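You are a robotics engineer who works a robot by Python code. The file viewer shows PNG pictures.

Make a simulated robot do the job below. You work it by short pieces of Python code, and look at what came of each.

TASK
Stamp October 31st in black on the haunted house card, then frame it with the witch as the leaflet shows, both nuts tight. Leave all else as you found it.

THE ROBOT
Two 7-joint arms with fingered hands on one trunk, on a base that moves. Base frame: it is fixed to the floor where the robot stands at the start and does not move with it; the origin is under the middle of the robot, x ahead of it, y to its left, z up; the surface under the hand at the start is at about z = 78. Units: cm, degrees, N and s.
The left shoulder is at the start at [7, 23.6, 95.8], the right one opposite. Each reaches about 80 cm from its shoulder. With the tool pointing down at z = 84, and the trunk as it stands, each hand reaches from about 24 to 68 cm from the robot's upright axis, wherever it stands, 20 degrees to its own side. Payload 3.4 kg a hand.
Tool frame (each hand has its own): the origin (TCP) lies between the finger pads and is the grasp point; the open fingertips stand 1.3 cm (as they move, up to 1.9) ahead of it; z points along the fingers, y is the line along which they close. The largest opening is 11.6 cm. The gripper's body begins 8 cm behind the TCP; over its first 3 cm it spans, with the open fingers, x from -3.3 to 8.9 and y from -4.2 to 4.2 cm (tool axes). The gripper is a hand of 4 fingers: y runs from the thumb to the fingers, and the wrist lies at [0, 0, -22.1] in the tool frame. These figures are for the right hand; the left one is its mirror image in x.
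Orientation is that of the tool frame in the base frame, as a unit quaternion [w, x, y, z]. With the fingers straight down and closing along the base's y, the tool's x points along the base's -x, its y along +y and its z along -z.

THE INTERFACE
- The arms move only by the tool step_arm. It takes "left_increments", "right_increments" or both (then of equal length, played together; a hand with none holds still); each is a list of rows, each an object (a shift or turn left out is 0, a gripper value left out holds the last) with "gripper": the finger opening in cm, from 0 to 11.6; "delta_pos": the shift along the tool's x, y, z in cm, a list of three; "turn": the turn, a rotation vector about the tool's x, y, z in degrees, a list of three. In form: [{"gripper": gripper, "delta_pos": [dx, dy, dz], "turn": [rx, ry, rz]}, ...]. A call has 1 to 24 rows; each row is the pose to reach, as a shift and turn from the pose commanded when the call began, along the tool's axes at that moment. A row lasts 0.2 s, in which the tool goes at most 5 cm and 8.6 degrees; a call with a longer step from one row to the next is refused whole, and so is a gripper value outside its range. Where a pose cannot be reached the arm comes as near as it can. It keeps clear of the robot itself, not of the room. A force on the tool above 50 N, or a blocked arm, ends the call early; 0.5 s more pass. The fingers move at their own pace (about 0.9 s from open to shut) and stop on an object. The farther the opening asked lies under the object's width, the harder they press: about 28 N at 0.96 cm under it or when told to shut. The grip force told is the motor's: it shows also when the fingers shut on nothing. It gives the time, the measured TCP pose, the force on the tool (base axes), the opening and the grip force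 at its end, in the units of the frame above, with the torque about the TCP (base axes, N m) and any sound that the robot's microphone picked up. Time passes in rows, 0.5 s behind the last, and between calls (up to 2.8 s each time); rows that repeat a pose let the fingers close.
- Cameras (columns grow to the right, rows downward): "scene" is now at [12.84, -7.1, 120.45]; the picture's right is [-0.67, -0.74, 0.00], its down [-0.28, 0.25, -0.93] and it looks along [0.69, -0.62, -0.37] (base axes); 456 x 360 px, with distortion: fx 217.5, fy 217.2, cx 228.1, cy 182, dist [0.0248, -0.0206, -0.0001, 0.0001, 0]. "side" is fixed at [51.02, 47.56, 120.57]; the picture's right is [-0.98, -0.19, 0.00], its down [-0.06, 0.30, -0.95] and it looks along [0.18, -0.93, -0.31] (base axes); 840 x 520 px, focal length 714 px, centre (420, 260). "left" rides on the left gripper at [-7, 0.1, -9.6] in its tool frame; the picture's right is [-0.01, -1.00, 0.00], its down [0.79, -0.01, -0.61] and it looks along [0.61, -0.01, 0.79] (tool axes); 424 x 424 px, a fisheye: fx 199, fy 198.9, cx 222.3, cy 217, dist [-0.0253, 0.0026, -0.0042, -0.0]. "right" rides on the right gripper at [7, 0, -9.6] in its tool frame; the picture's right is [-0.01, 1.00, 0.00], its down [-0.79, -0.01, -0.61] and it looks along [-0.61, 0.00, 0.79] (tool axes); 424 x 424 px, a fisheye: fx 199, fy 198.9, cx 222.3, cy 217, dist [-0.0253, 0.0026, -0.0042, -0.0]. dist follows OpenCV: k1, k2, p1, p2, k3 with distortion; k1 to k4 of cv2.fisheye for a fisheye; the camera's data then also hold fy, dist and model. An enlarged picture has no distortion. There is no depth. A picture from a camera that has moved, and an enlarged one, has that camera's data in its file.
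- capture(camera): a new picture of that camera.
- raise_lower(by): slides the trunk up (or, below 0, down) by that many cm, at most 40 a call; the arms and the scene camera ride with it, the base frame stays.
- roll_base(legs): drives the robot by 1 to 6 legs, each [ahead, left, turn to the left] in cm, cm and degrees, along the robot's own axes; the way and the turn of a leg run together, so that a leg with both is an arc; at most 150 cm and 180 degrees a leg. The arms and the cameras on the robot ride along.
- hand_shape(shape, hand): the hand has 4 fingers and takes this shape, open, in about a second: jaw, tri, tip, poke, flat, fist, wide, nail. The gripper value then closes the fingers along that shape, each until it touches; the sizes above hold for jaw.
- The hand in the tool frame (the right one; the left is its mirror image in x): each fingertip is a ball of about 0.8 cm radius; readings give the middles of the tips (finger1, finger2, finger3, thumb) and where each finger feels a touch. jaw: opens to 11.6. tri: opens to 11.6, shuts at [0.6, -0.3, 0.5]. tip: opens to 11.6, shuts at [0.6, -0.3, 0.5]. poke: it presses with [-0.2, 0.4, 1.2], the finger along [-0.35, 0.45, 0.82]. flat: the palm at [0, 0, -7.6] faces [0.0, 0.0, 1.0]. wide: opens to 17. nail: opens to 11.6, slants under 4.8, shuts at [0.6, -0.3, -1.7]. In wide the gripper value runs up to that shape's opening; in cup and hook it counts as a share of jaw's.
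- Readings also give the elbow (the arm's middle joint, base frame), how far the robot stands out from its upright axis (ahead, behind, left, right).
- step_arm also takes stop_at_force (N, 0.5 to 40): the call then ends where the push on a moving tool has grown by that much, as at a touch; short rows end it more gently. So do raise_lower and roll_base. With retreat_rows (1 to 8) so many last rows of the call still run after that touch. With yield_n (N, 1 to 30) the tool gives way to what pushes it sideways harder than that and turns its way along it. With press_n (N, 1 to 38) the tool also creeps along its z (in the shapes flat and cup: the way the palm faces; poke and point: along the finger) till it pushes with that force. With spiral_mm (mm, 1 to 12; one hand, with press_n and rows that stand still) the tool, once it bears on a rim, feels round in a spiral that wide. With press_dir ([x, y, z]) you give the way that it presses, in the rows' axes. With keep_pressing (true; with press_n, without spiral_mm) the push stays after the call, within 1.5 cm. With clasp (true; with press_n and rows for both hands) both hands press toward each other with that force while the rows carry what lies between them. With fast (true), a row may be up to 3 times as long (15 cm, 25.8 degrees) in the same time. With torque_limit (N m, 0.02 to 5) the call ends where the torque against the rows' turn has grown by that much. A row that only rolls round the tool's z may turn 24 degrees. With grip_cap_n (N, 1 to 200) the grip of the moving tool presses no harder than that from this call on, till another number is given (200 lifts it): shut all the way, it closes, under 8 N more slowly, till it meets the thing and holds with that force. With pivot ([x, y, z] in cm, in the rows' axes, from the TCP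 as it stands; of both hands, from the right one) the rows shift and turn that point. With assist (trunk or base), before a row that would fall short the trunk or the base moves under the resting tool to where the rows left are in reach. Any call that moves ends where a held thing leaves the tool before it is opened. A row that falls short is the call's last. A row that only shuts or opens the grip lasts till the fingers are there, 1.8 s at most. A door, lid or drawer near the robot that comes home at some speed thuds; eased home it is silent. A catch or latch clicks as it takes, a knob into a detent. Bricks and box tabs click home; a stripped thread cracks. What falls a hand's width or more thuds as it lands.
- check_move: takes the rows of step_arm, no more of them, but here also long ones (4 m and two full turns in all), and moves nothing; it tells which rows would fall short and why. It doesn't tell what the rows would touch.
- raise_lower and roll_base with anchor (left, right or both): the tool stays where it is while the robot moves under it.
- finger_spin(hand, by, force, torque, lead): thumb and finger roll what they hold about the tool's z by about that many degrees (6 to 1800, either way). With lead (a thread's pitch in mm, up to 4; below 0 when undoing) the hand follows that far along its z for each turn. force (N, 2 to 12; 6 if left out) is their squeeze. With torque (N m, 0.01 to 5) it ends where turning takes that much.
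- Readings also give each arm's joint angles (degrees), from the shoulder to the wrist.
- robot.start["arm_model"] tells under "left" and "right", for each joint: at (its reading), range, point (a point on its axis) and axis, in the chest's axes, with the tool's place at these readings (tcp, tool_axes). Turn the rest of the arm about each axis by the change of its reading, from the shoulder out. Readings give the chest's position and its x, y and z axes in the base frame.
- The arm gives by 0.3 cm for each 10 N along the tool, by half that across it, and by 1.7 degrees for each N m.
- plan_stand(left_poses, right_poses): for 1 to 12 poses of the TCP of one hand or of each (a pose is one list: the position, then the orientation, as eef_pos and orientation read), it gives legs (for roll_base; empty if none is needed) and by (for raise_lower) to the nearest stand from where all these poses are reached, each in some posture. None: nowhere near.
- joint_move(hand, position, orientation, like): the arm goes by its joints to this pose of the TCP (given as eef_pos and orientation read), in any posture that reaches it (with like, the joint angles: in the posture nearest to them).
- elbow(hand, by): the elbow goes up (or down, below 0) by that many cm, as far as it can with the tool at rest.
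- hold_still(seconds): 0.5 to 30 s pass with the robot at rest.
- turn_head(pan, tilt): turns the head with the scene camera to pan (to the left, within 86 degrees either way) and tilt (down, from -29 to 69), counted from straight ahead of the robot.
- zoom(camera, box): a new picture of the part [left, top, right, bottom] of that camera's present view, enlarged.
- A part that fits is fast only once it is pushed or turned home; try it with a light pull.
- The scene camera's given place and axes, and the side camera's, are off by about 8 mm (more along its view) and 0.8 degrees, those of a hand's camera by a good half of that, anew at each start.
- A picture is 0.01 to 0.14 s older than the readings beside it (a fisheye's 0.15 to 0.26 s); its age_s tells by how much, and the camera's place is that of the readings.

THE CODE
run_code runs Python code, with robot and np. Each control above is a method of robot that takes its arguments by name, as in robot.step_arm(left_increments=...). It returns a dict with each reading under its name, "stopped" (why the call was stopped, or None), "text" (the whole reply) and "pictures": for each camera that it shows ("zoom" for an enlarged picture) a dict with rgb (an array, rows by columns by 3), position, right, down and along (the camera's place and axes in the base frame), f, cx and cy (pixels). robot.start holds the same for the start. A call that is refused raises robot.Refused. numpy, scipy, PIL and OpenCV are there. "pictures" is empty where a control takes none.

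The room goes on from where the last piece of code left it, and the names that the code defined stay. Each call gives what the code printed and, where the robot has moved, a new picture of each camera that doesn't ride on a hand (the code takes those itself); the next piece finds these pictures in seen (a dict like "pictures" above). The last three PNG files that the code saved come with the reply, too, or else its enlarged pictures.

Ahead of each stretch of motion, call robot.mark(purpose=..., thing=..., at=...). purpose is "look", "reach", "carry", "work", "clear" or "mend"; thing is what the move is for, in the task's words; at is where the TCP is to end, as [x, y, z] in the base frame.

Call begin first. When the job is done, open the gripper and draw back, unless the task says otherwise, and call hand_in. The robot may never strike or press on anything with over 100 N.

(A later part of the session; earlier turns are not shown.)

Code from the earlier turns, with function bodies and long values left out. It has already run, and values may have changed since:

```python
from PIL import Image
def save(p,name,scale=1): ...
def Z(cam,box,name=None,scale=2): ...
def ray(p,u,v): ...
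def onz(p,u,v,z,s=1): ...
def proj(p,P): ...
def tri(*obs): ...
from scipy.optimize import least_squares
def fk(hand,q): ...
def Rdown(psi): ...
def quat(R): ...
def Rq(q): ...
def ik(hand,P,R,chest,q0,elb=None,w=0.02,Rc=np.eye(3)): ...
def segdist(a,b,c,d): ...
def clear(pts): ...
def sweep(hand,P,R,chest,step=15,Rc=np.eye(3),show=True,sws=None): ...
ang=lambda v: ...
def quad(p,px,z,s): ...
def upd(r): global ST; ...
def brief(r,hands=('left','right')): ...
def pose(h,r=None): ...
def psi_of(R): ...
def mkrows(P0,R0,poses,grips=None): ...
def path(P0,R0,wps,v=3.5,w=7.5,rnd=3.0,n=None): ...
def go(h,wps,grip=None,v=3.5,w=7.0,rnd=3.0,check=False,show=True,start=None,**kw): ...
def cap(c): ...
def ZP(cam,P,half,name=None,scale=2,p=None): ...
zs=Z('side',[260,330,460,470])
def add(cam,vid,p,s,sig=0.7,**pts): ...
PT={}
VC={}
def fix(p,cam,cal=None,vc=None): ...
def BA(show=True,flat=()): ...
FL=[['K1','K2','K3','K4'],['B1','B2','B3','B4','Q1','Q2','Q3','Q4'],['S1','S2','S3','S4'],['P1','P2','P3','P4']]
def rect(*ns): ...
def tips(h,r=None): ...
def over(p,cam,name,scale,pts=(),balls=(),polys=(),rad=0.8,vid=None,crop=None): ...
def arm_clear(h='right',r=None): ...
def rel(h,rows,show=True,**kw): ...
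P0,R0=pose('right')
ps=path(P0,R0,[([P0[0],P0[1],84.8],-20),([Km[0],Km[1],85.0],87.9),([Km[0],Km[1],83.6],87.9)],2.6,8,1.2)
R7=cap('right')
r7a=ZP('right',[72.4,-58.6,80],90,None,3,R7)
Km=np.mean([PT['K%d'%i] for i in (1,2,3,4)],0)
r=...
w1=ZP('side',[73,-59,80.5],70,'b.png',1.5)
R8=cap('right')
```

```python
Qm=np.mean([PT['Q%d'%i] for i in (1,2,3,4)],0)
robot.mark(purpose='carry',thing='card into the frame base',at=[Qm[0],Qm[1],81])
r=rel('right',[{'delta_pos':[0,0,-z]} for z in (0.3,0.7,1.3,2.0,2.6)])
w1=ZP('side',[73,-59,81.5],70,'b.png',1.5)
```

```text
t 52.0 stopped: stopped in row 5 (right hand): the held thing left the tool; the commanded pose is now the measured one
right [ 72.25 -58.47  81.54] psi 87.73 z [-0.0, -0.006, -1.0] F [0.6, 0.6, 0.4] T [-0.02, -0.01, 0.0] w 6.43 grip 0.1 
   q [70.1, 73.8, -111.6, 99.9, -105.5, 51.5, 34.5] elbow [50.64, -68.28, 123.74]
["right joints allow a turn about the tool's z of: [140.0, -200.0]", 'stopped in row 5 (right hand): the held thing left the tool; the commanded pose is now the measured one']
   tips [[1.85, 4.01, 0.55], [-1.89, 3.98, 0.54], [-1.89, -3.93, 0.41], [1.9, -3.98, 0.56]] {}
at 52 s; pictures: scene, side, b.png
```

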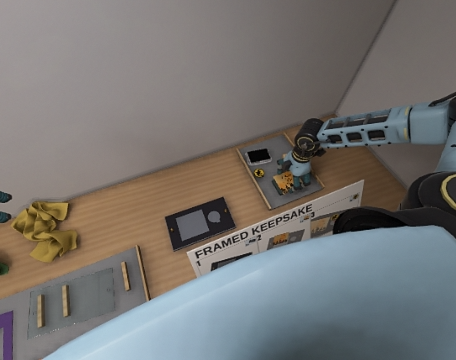

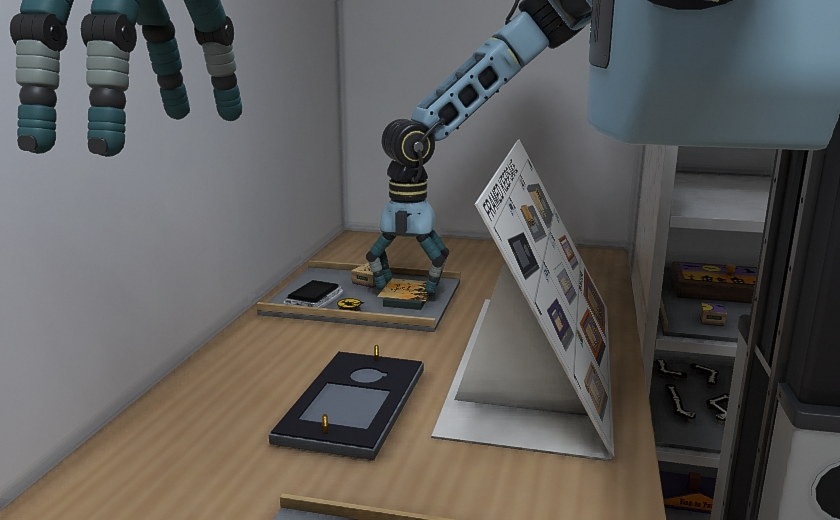

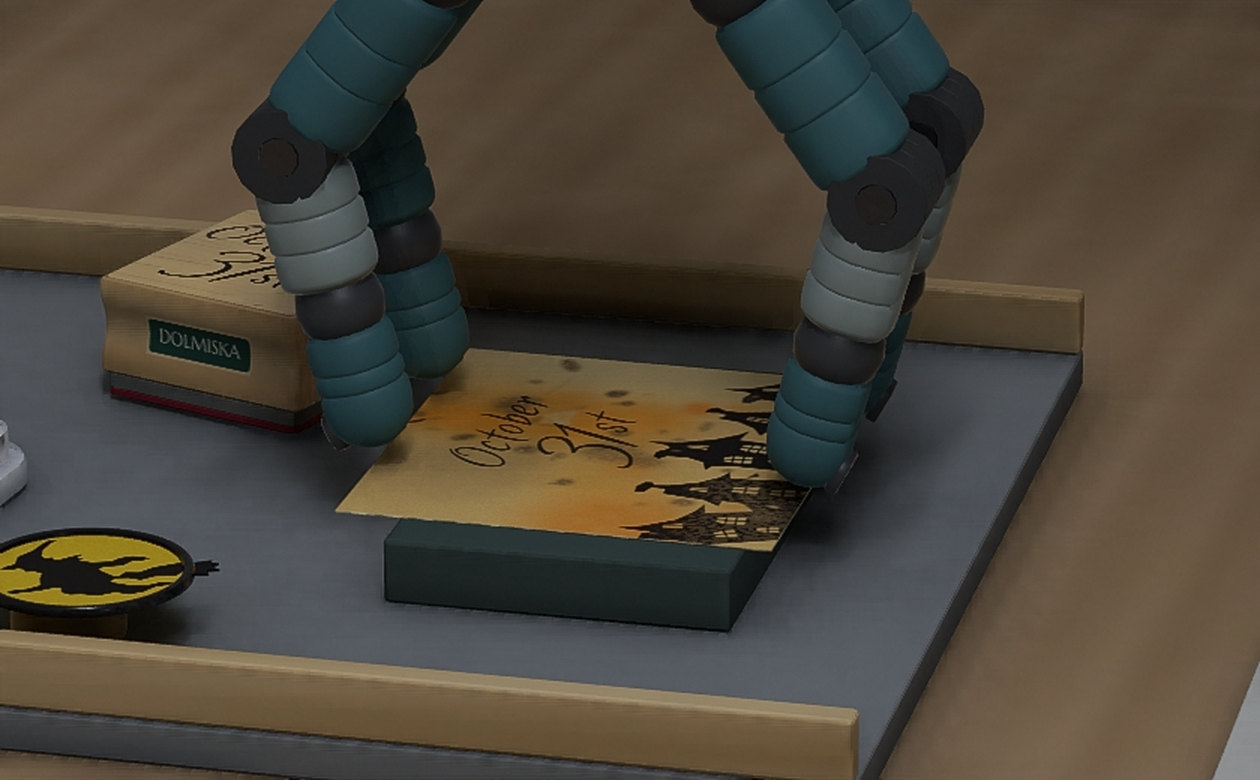

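```python
robot.mark(purpose='mend',thing='haunted house card, grip anew',at=[72.28,-58.5,80.42])
P0,R0=pose('right'); dz=P0[2]-80.42
r=rel('right',[{'gripper':8.7,'delta_pos':[0,0,0.0]},{'gripper':8.7,'delta_pos':[0,0,0.1]},{'gripper':8.7,'delta_pos':[0,0,dz*.6]},{'gripper':8.7,'delta_pos':[0,0,dz]}],stop_at_force=3)
w1=ZP('side',[73,-59,80.5],70,'b.png',1.5)
```

```text
t 53.7 stopped: None
right [ 72.33 -58.52  80.43] psi 87.73 z [-0.0, -0.006, -1.0] F [-0.4, -0.2, 0.5] T [0.01, 0.03, 0.03] w 8.64 grip 0.1 
   q [68.7, 72.3, -111.9, 98.0, -105.7, 49.7, 34.6] elbow [51.17, -68.39, 122.85]
["right joints allow a turn about the tool's z of: [140.0, -210.0]"]
   tips [[1.86, 5.11, 0.54], [-1.91, 5.09, 0.51], [-1.81, -5.11, 0.5], [1.9, -5.09, 0.42]] {}
at 54 s; pictures: scene, side, b.png
```

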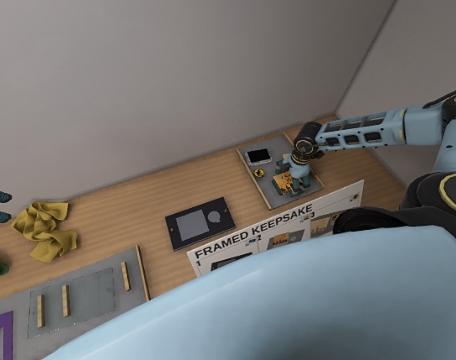

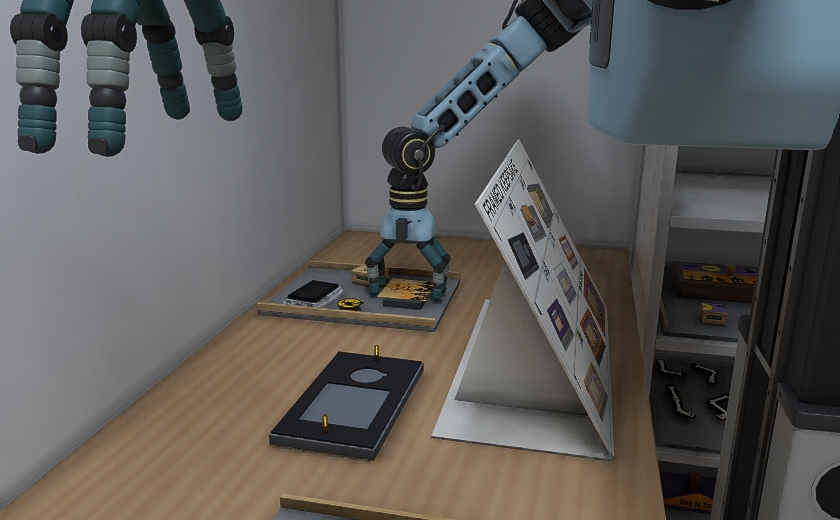

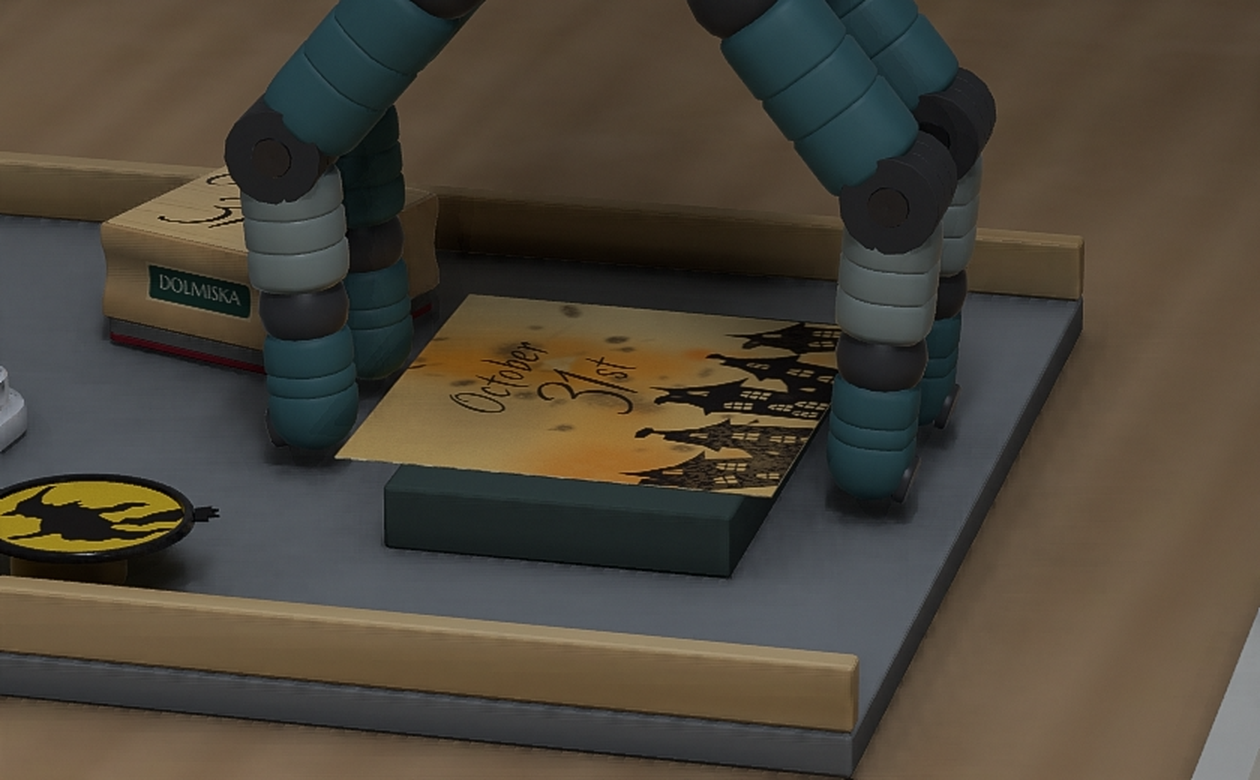

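```python
r=rel('right',[{'gripper':6.6},{'gripper':6.6}],grip_cap_n=3)
w1=ZP('side',[73,-59,80.5],70,'b.png',1.5)
```

```text
t 54.7 stopped: None
right [ 72.32 -58.51  80.42] psi 87.73 z [-0.0, -0.006, -1.0] F [0.6, -0.1, 0.1] T [0.02, -0.03, 0.0] w 7.34 grip 3.0 
   q [68.7, 72.3, -111.9, 98.0, -105.7, 49.7, 34.6] elbow [51.17, -68.39, 122.85]
["right joints allow a turn about the tool's z of: [140.0, -210.0]"]
   tips [[1.92, 4.49, 0.52], [-1.96, 4.39, 0.5], [-1.94, -4.58, 0.39], [1.98, -4.55, 0.54]] {'right_touch': [[1.92, 3.97, 0.1], [-1.82, 3.83, 0.18], [-1.91, -4.0, 0.12], [1.79, -3.82, 0.09]]}
at 55 s; pictures: scene, side, b.png
```

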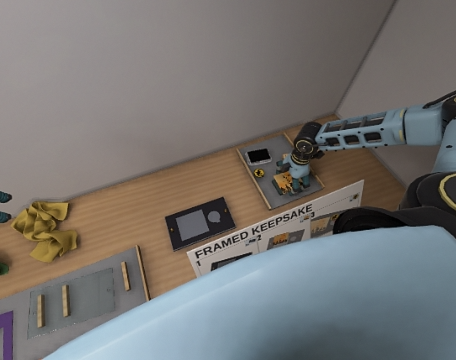

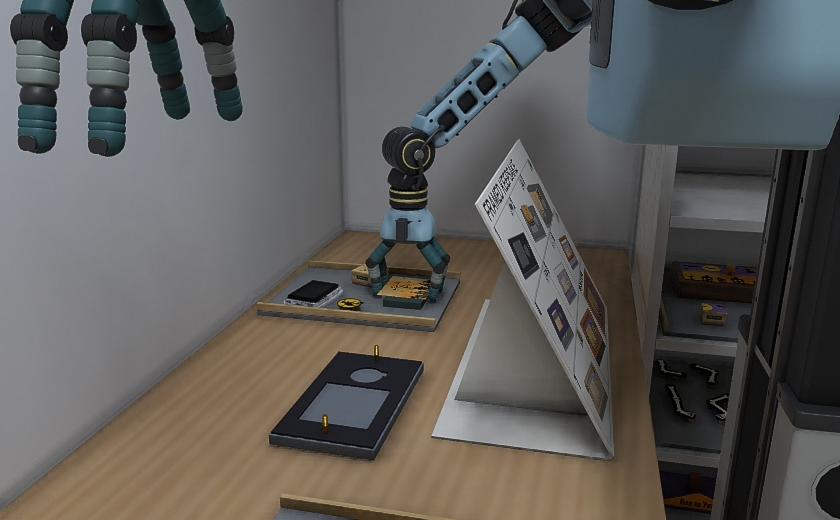

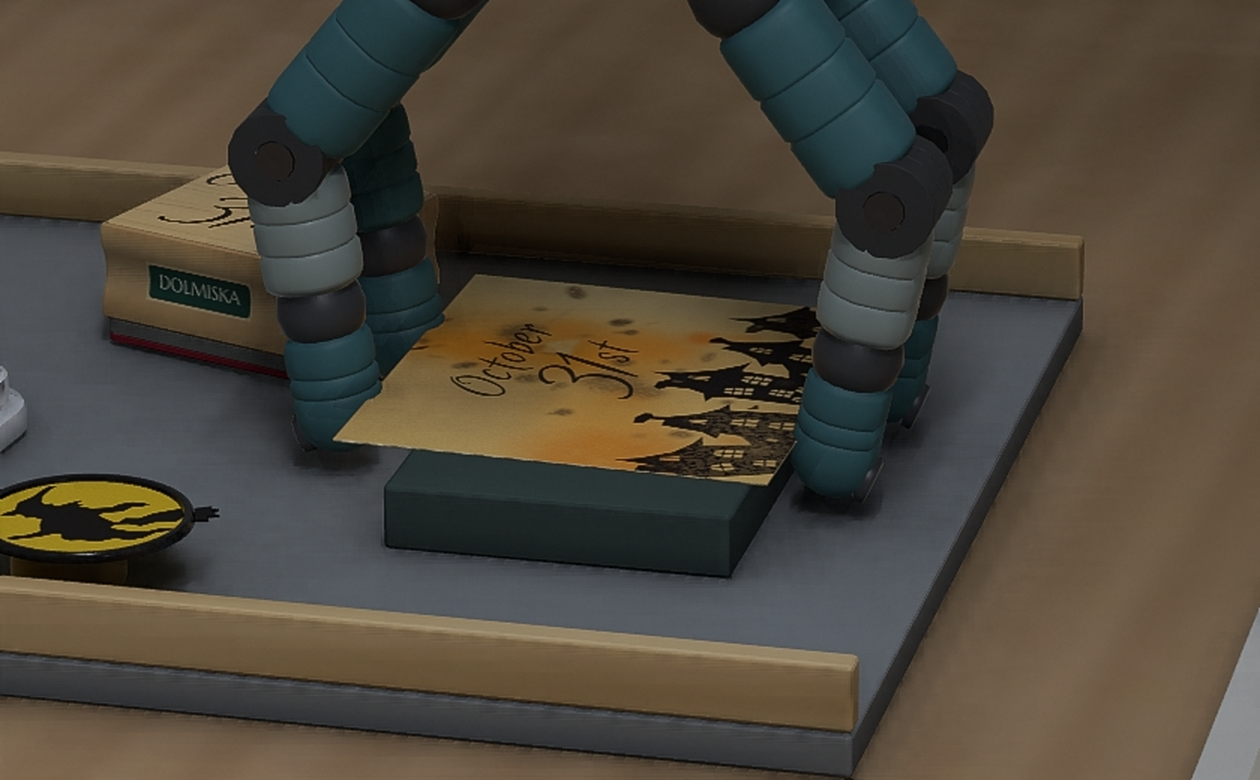

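```python
robot.mark(purpose='carry',thing='card into the frame base',at=[Qm[0],Qm[1],81])
r=rel('right',[{'delta_pos':[0,0,-z]} for z in (0.5,1.4,2.5,3.5,4.2)])
w1=ZP('side',[73,-59,83.5],70,'b.png',1.5)
R8=cap('right'); r8a=ZP('right',pose('right')[0],110,'a.png',2.5,R8)
```

```text
t 56.2 stopped: None
right [ 72.35 -58.51  84.68] psi 87.73 z [0.003, -0.006, -1.0] F [-0.4, 0.0, 0.3] T [-0.01, 0.01, -0.03] w 7.31 grip 3.0 
   q [72.4, 77.8, -109.1, 104.7, -105.1, 56.3, 33.9] elbow [49.28, -68.88, 124.24]
["right joints allow a turn about the tool's z of: [140.0, -200.0]"]
   tips [[1.92, 4.49, 0.52], [-1.96, 4.39, 0.5], [-1.94, -4.58, 0.39], [1.93, -4.43, 0.49]] {'right_touch': [[1.86, 4.03, 0.04], [-1.72, 3.92, 0.05], [-1.88, -4.09, 0.09], [1.85, -3.84, 0.12]]}
at 56 s; pictures: scene, side, b.png, a.png
```

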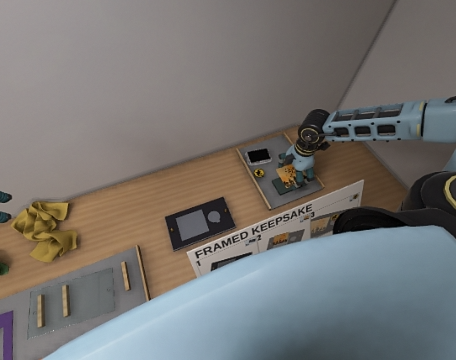

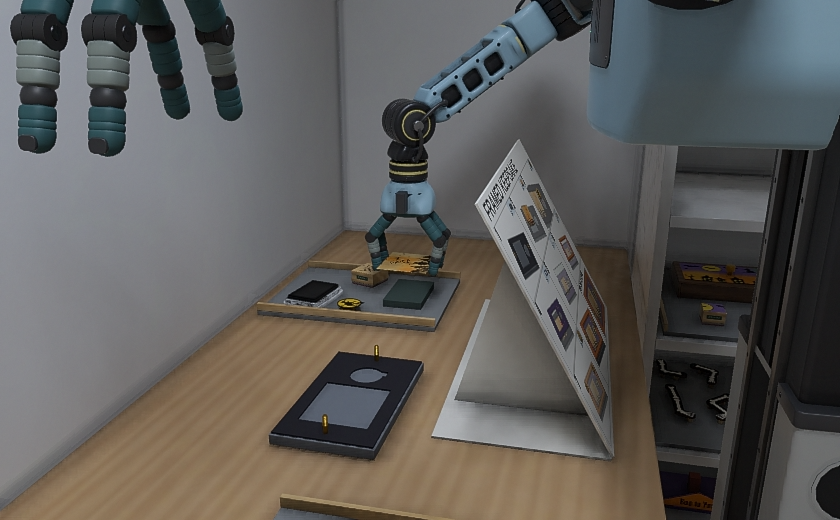

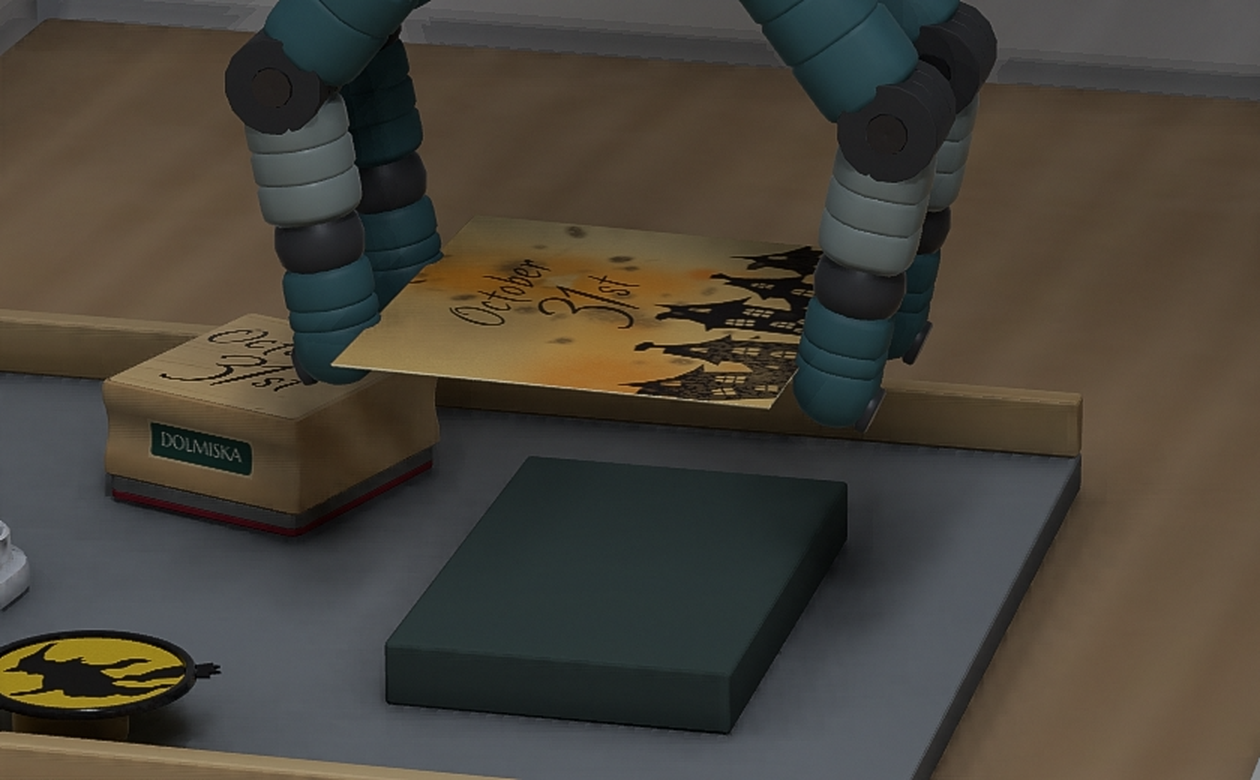

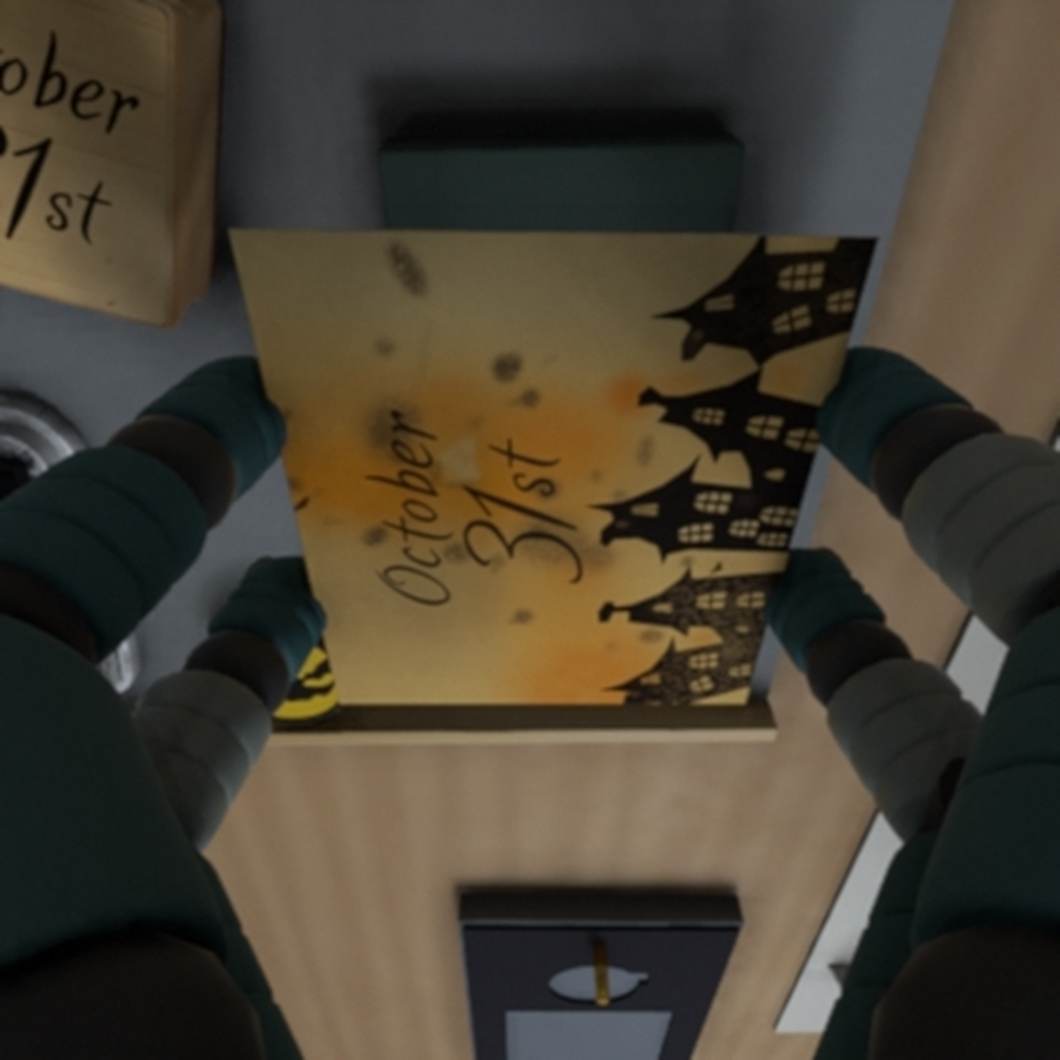

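```python
go('right',[([Qm[0],Qm[1],85.2],86.2),([Qm[0],Qm[1],82.3],86.2)],check=True)
r=go('right',[([Qm[0],Qm[1],85.2],86.2),([Qm[0],Qm[1],82.2],86.2)],v=3.0,rnd=2)
print(r.get('right_touch'),'clear',arm_clear())
R9=cap('right'); r9a=ZP('right',Qm+[0,-1,1],120,None,3,R9); over(r9a,'right','a.png',3,polys=[[PT['Q%d'%i] for i in (1,2,3,4)],[PT['B%d'%i] for i in (1,2,3,4)]],pts=[PT['T1'],PT['T2']])
s9=ZP('side',Qm+[0,0,1],90,'b.png',1.5)
c9=ZP('scene',Qm,38,'c.png',2.5)
```

```text
14 every row is in reach
right fingertips at the last pose, as now bent (base frame): [[67.4, -23.3, 81.9], [67.7, -19.5, 81.9], [76.7, -20.2, 82.0], [76.3, -23.9, 81.9]]
t 60.5 stopped: None
right [ 72.   -21.7   82.27] psi 86.27 z [-0.004, 0.002, -1.0] F [-0.3, -0.3, -0.2] T [0.0, -0.01, -0.02] w 7.29 grip 3.3 
   q [65.0, 19.3, -104.7, 94.8, -116.7, 70.4, 86.3] elbow [65.82, -49.36, 115.92]
["right joints allow a turn about the tool's z of: [120.0, -260.0]"]
[[1.94, 3.91, 0.14], [-1.82, 3.8, 0.1], [-1.88, -4.02, -0.03], [1.81, -3.92, 0.02]] clear 13.4
at 60 s; pictures: scene, side, a.png, b.png, c.png
```

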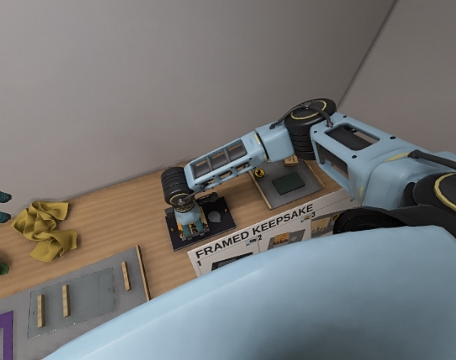

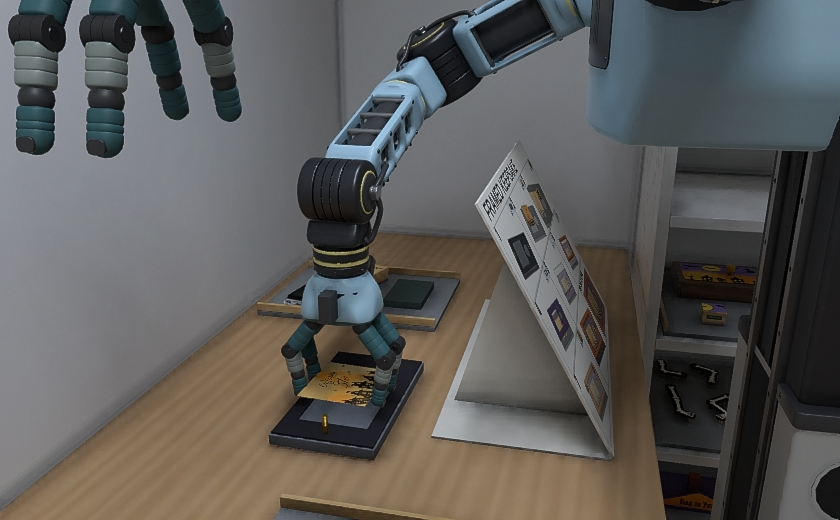

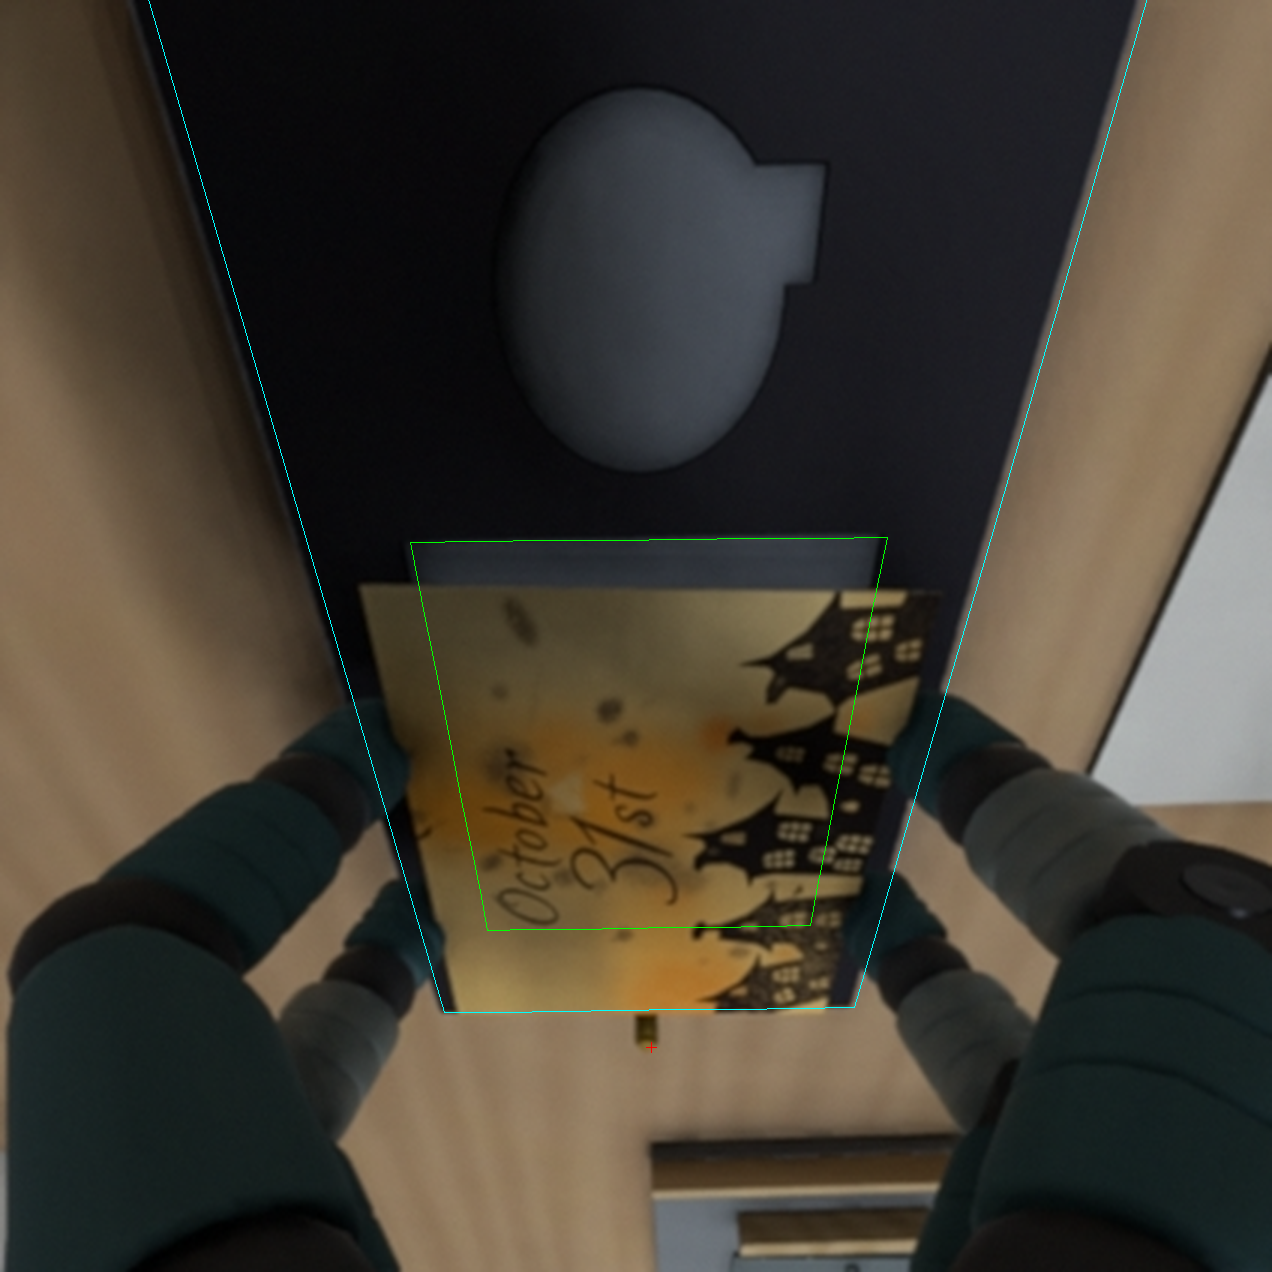

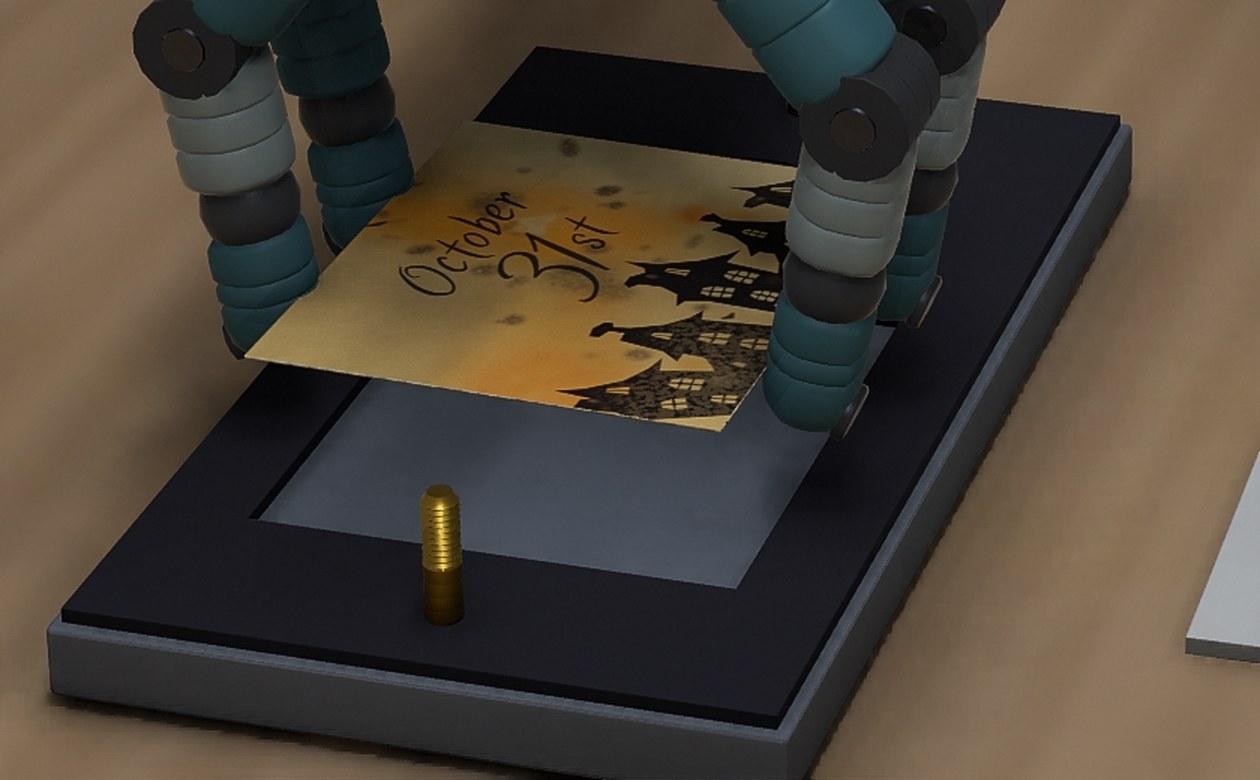

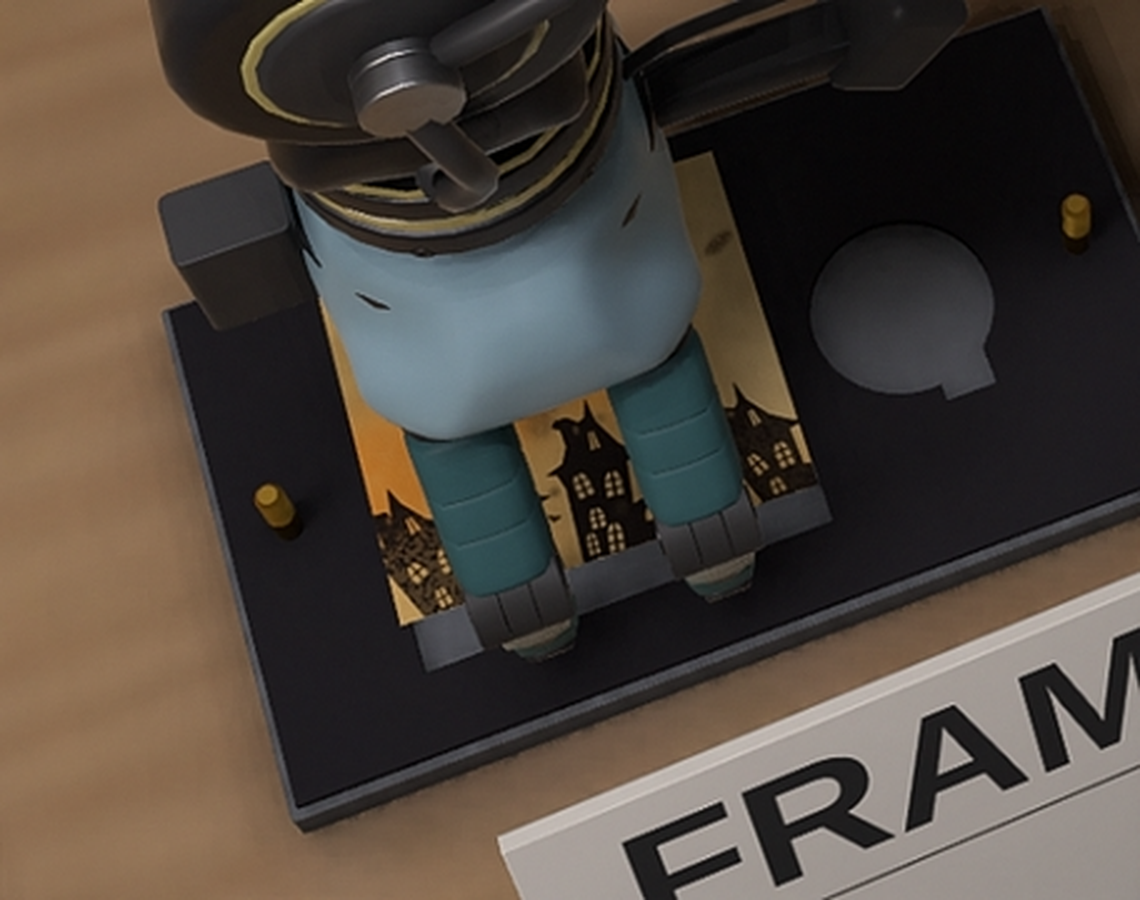

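```python
from scipy.ndimage import map_coordinates, gaussian_filter
def edge(p,a,b,s,srch=4,t0=.05,t1=.95,pol=0):
    """refine a straight edge given by two clicks (at scale s); gives the line (n,c) in picture pixels"""
    a=(np.array(a,float)+.5)/s-.5; b=(np.array(b,float)+.5)/s-.5
    im=gaussian_filter(np.array(p['rgb'],float),(.7,.7,0)); d=(b-a)/np.linalg.norm(b-a); n=np.array([-d[1],d[0]])
    ts=np.linspace(t0,t1,max(8,int(np.linalg.norm(b-a)*(t1-t0)/1.5))); os_=np.arange(-srch,srch+.01,.2)
    XY=a+(b-a)*ts[:,None,None]+n*os_[None,:,None]
    V=np.stack([map_coordinates(im[...,c],[XY[...,1],XY[...,0]],order=3,mode='nearest') for c in range(3)],-1)
    G=np.gradient(V,axis=1); g=np.linalg.norm(G,axis=2) if pol==0 else pol*G.sum(2)
    k=np.argmax(g,1); o=os_[k]; ok=(k>0)&(k<len(os_)-1)
    sol=least_squares(lambda x:(x[0]+x[1]*ts-o)[ok],[np.median(o),0],loss='cauchy',f_scale=.25).x
    A=a+n*sol[0]; B=b+n*(sol[0]+sol[1]); L=np.cross([*A,1],[*B,1]); return L/np.linalg.norm(L[:2])
def cross(L1,L2,s):
    x=np.cross(L1,L2); x=x[:2]/x[2]; return tuple((x+.5)*s-.5)
def corners(p,cs,s,srch=3):
    L=[edge(p,cs[i],cs[(i+1)%len(cs)],s,srch) for i in range(len(cs))]
    return [cross(L[i-1],L[i],s) for i in range(len(cs))]
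def enh(p,name,s,gam=.55,crop=None):
    im=(255*(np.array(p['rgb'])/255.)**gam).astype(np.uint8); im=Image.fromarray(im); im=im.resize((int(im.width*s),int(im.height*s)),Image.LANCZOS)
    if crop: im=im.crop(crop)
    im.save(name)
hc=corners(r9a,[(456,1011),(826,1011),(941,592),(359,583)],3,2); print(np.round(hc,1))
r9b=ZP('right',Qm+[0,-4.4,0],75,None,3,R9); enh(r9b,'a.png',3)
```

```text
[[ 456.7 1014.2]
 [ 822.5 1011.6]
 [ 942.9  592.6]
 [ 359.1  583.6]]
at 60 s; pictures: a.png
```

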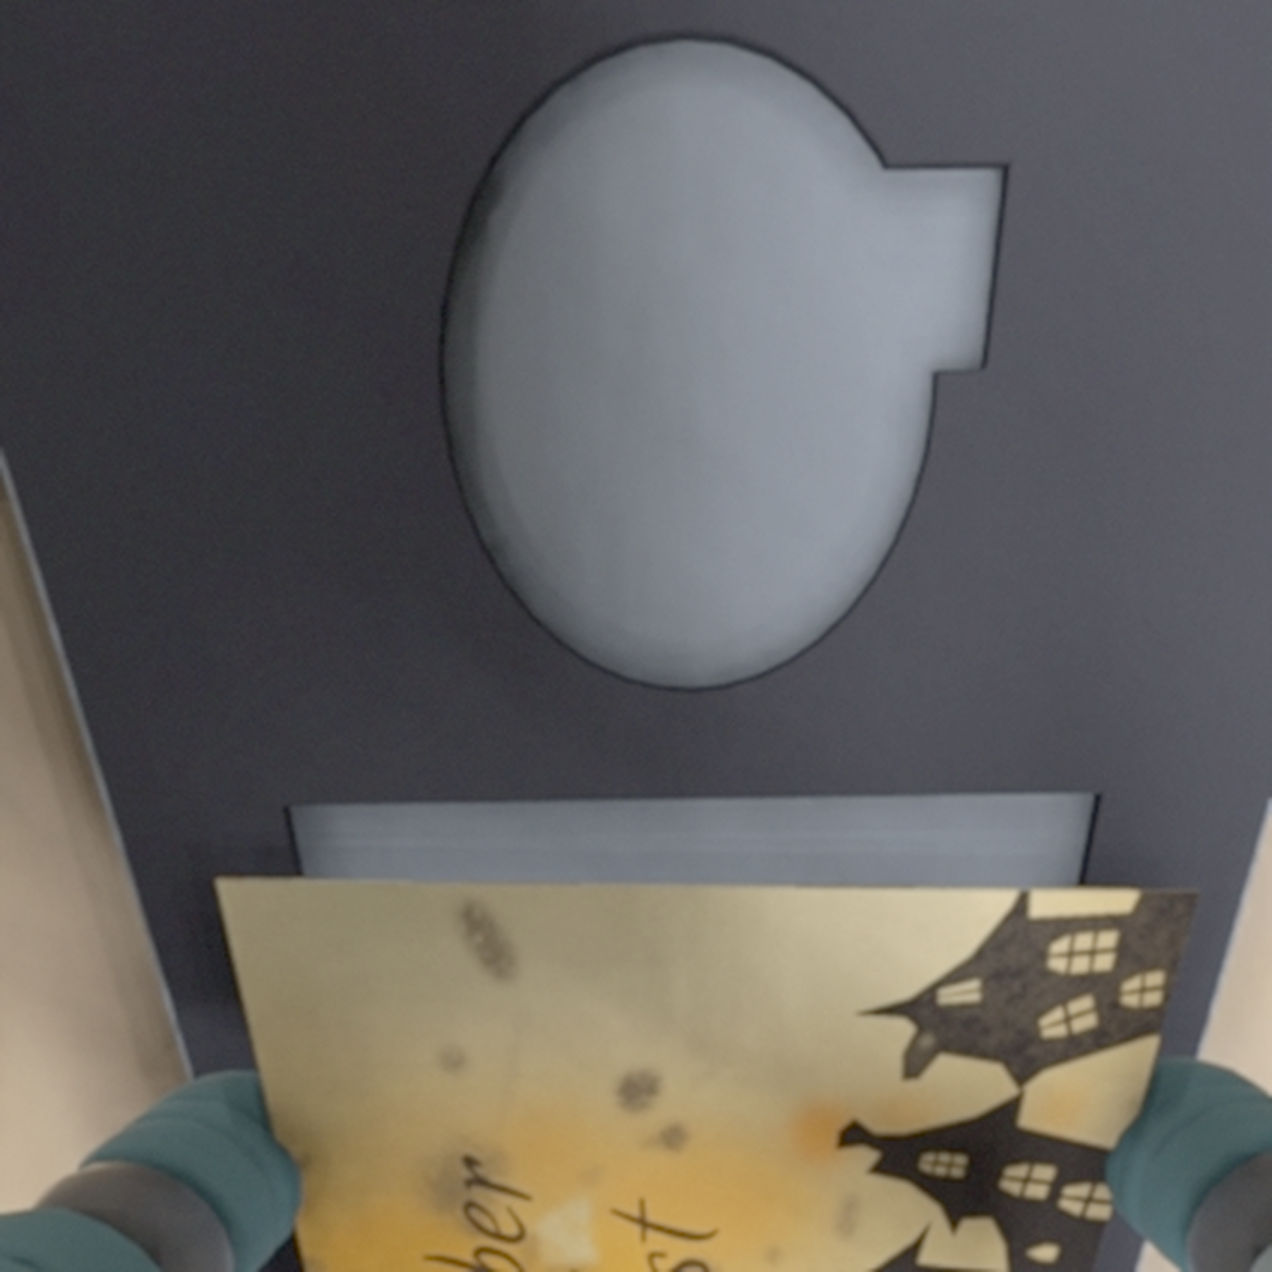

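```python
add('right','R9',r9a,3,.7,H1=(456.5,1013),H2=(825,1011.5),H3=(942,592.5),H4=(359,583.5),T1=(646,1044))
add('right','R9',r9b,3,.7,H4=(216,878),H3=(1199,891),Q4=(283,806),Q3=(1103,793),O1=(885,165),O2=(1009,163),O3=(987,368),O4=(936,371))
add('side','S',s9,1.5,1.2,H1=(242,358),H2=(721,432),H4=(474,120),Q1=(249,519),Q2=(736,588),B1=(62,609),B2=(777,717),B3=(1120,115),B4=(537,46),T1=(440,489))
add('scene','C9',c9,2.5,H2=(400,626),H3=(817,483),H4=(712,151),Q2=(427,672),Q3=(831,520),B2=(299,808),B1=(169,310),B4=(1042,8),T1=(267,494),T2=(1076,203),O1=(984,343),O2=(996,382),O3=(947,400),O4=(941,384))
add('side','S',zs,1.5,1.5,O1=(750,231),O2=(787,235),O3=(775,258),O4=(756,256))
FL[1]+=['O1','O2','O3','O4']
BA(show='HOTQ',flat=FL)
for k in 'HQB': rect(*[k+str(i) for i in (1,2,3,4)])
print(VC['R9'])
```

```text
rms 0.56
side [ 0.03 -0.09 -0.33 -0.3   0.39 -0.07] +- [0.13 0.15 0.18 0.08 0.07 0.07]
scene [ 0.2   0.46 -0.97  0.24 -0.1  -0.23] +- [0.13 0.15 0.08 0.13 0.11 0.09]
right [-0.18 -0.13  0.31 -0.28 -0.1   0.29] +- [0.04 0.04 0.05 0.11 0.11 0.1 ]
left [ 0.32  0.13 -0.41  0.37 -0.39  0.06] +- [0.12 0.17 0.2  0.19 0.14 0.14]
  off S H4 [-4.16 -1.57]
H1 [ 76.53 -17.8   82.41] +- [0.05 0.07 0.07]
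H2 [ 68.67 -17.08  82.36] +- [0.05 0.06 0.07]
H3 [ 67.87 -25.72  82.35] +- [0.05 0.05 0.08]
H4 [ 75.59 -26.49  82.4 ] +- [0.04 0.04 0.07]
O1 [ 70.1  -30.35  79.68] +- [0.04 0.04 0.07]
O2 [ 69.19 -30.28  79.69] +- [0.04 0.04 0.07]
O3 [ 69.25 -29.15  79.69] +- [0.04 0.04 0.07]
O4 [ 69.66 -29.16  79.69] +- [0.04 0.04 0.07]
Q1 [ 76.5  -17.61  79.69] +- [0.05 0.06 0.07]
Q2 [ 68.49 -17.07  79.69] +- [0.05 0.06 0.07]
Q3 [ 67.88 -25.9   79.69] +- [0.04 0.04 0.07]
Q4 [ 75.86 -26.45  79.68] +- [0.04 0.04 0.07]
T1 [ 72.62 -15.5   81.86] +- [0.05 0.06 0.07]
T2 [ 71.38 -33.2   81.88] +- [0.05 0.05 0.08]
H1 mid [ 72.17 -21.78  82.38] [(7.89, 174.7), (8.68, -95.3), (7.76, -5.7), (8.74, 83.9)]
Q1 mid [ 72.18 -21.76  79.69] [(8.03, 176.1), (8.85, -94.0), (8.0, -4.0), (8.87, 85.9)]
B1 mid [ 71.99 -24.35  79.68] [(11.42, 176.0), (20.33, -94.0), (11.39, -4.2), (20.37, 86.0)]
[ 0.02 -0.01  0.01 -0.03 -0.01  0.04]
at 60 s; pictures: none, as the robot has not moved
```

```python
P9,R9t=pose('right')
r=rel('right',[{'delta_pos':[0,0,1.27*k],'turn':[0,0,-1.45*min(1,k*1.5)]} for k in (.35,.7,.92,1)],stop_at_force=2.5)
R10=cap('right'); r10a=ZP('right',Qm+[0,-1,1],120,None,3,R10); enh(r10a,'a.png',3,.7)
s10=ZP('side',Qm+[0,0,1],70,'b.png',1.5)
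c10=ZP('scene',Qm,38,'c.png',2.5)
```

```text
t 61.6 stopped: None
right [ 72.   -21.58  81.05] psi 87.89 z [-0.001, -0.001, -1.0] F [-0.4, 0.2, -0.1] T [0.0, 0.02, 0.01] w 7.28 grip 2.9 
   q [64.0, 18.5, -105.7, 92.8, -117.6, 69.2, 84.6] elbow [65.55, -49.17, 115.31]
["right joints allow a turn about the tool's z of: [120.0, -260.0]"]
   tips [[1.92, 4.49, 0.52], [-1.96, 4.39, 0.5], [-1.94, -4.58, 0.39], [1.93, -4.43, 0.49]] {'right_touch': [[1.94, 3.96, 0.03], [-1.8, 3.73, 0.1], [-1.83, -3.97, 0.05], [1.81, -3.86, -0.03]]}
at 62 s; pictures: scene, side, a.png, b.png, c.png
```

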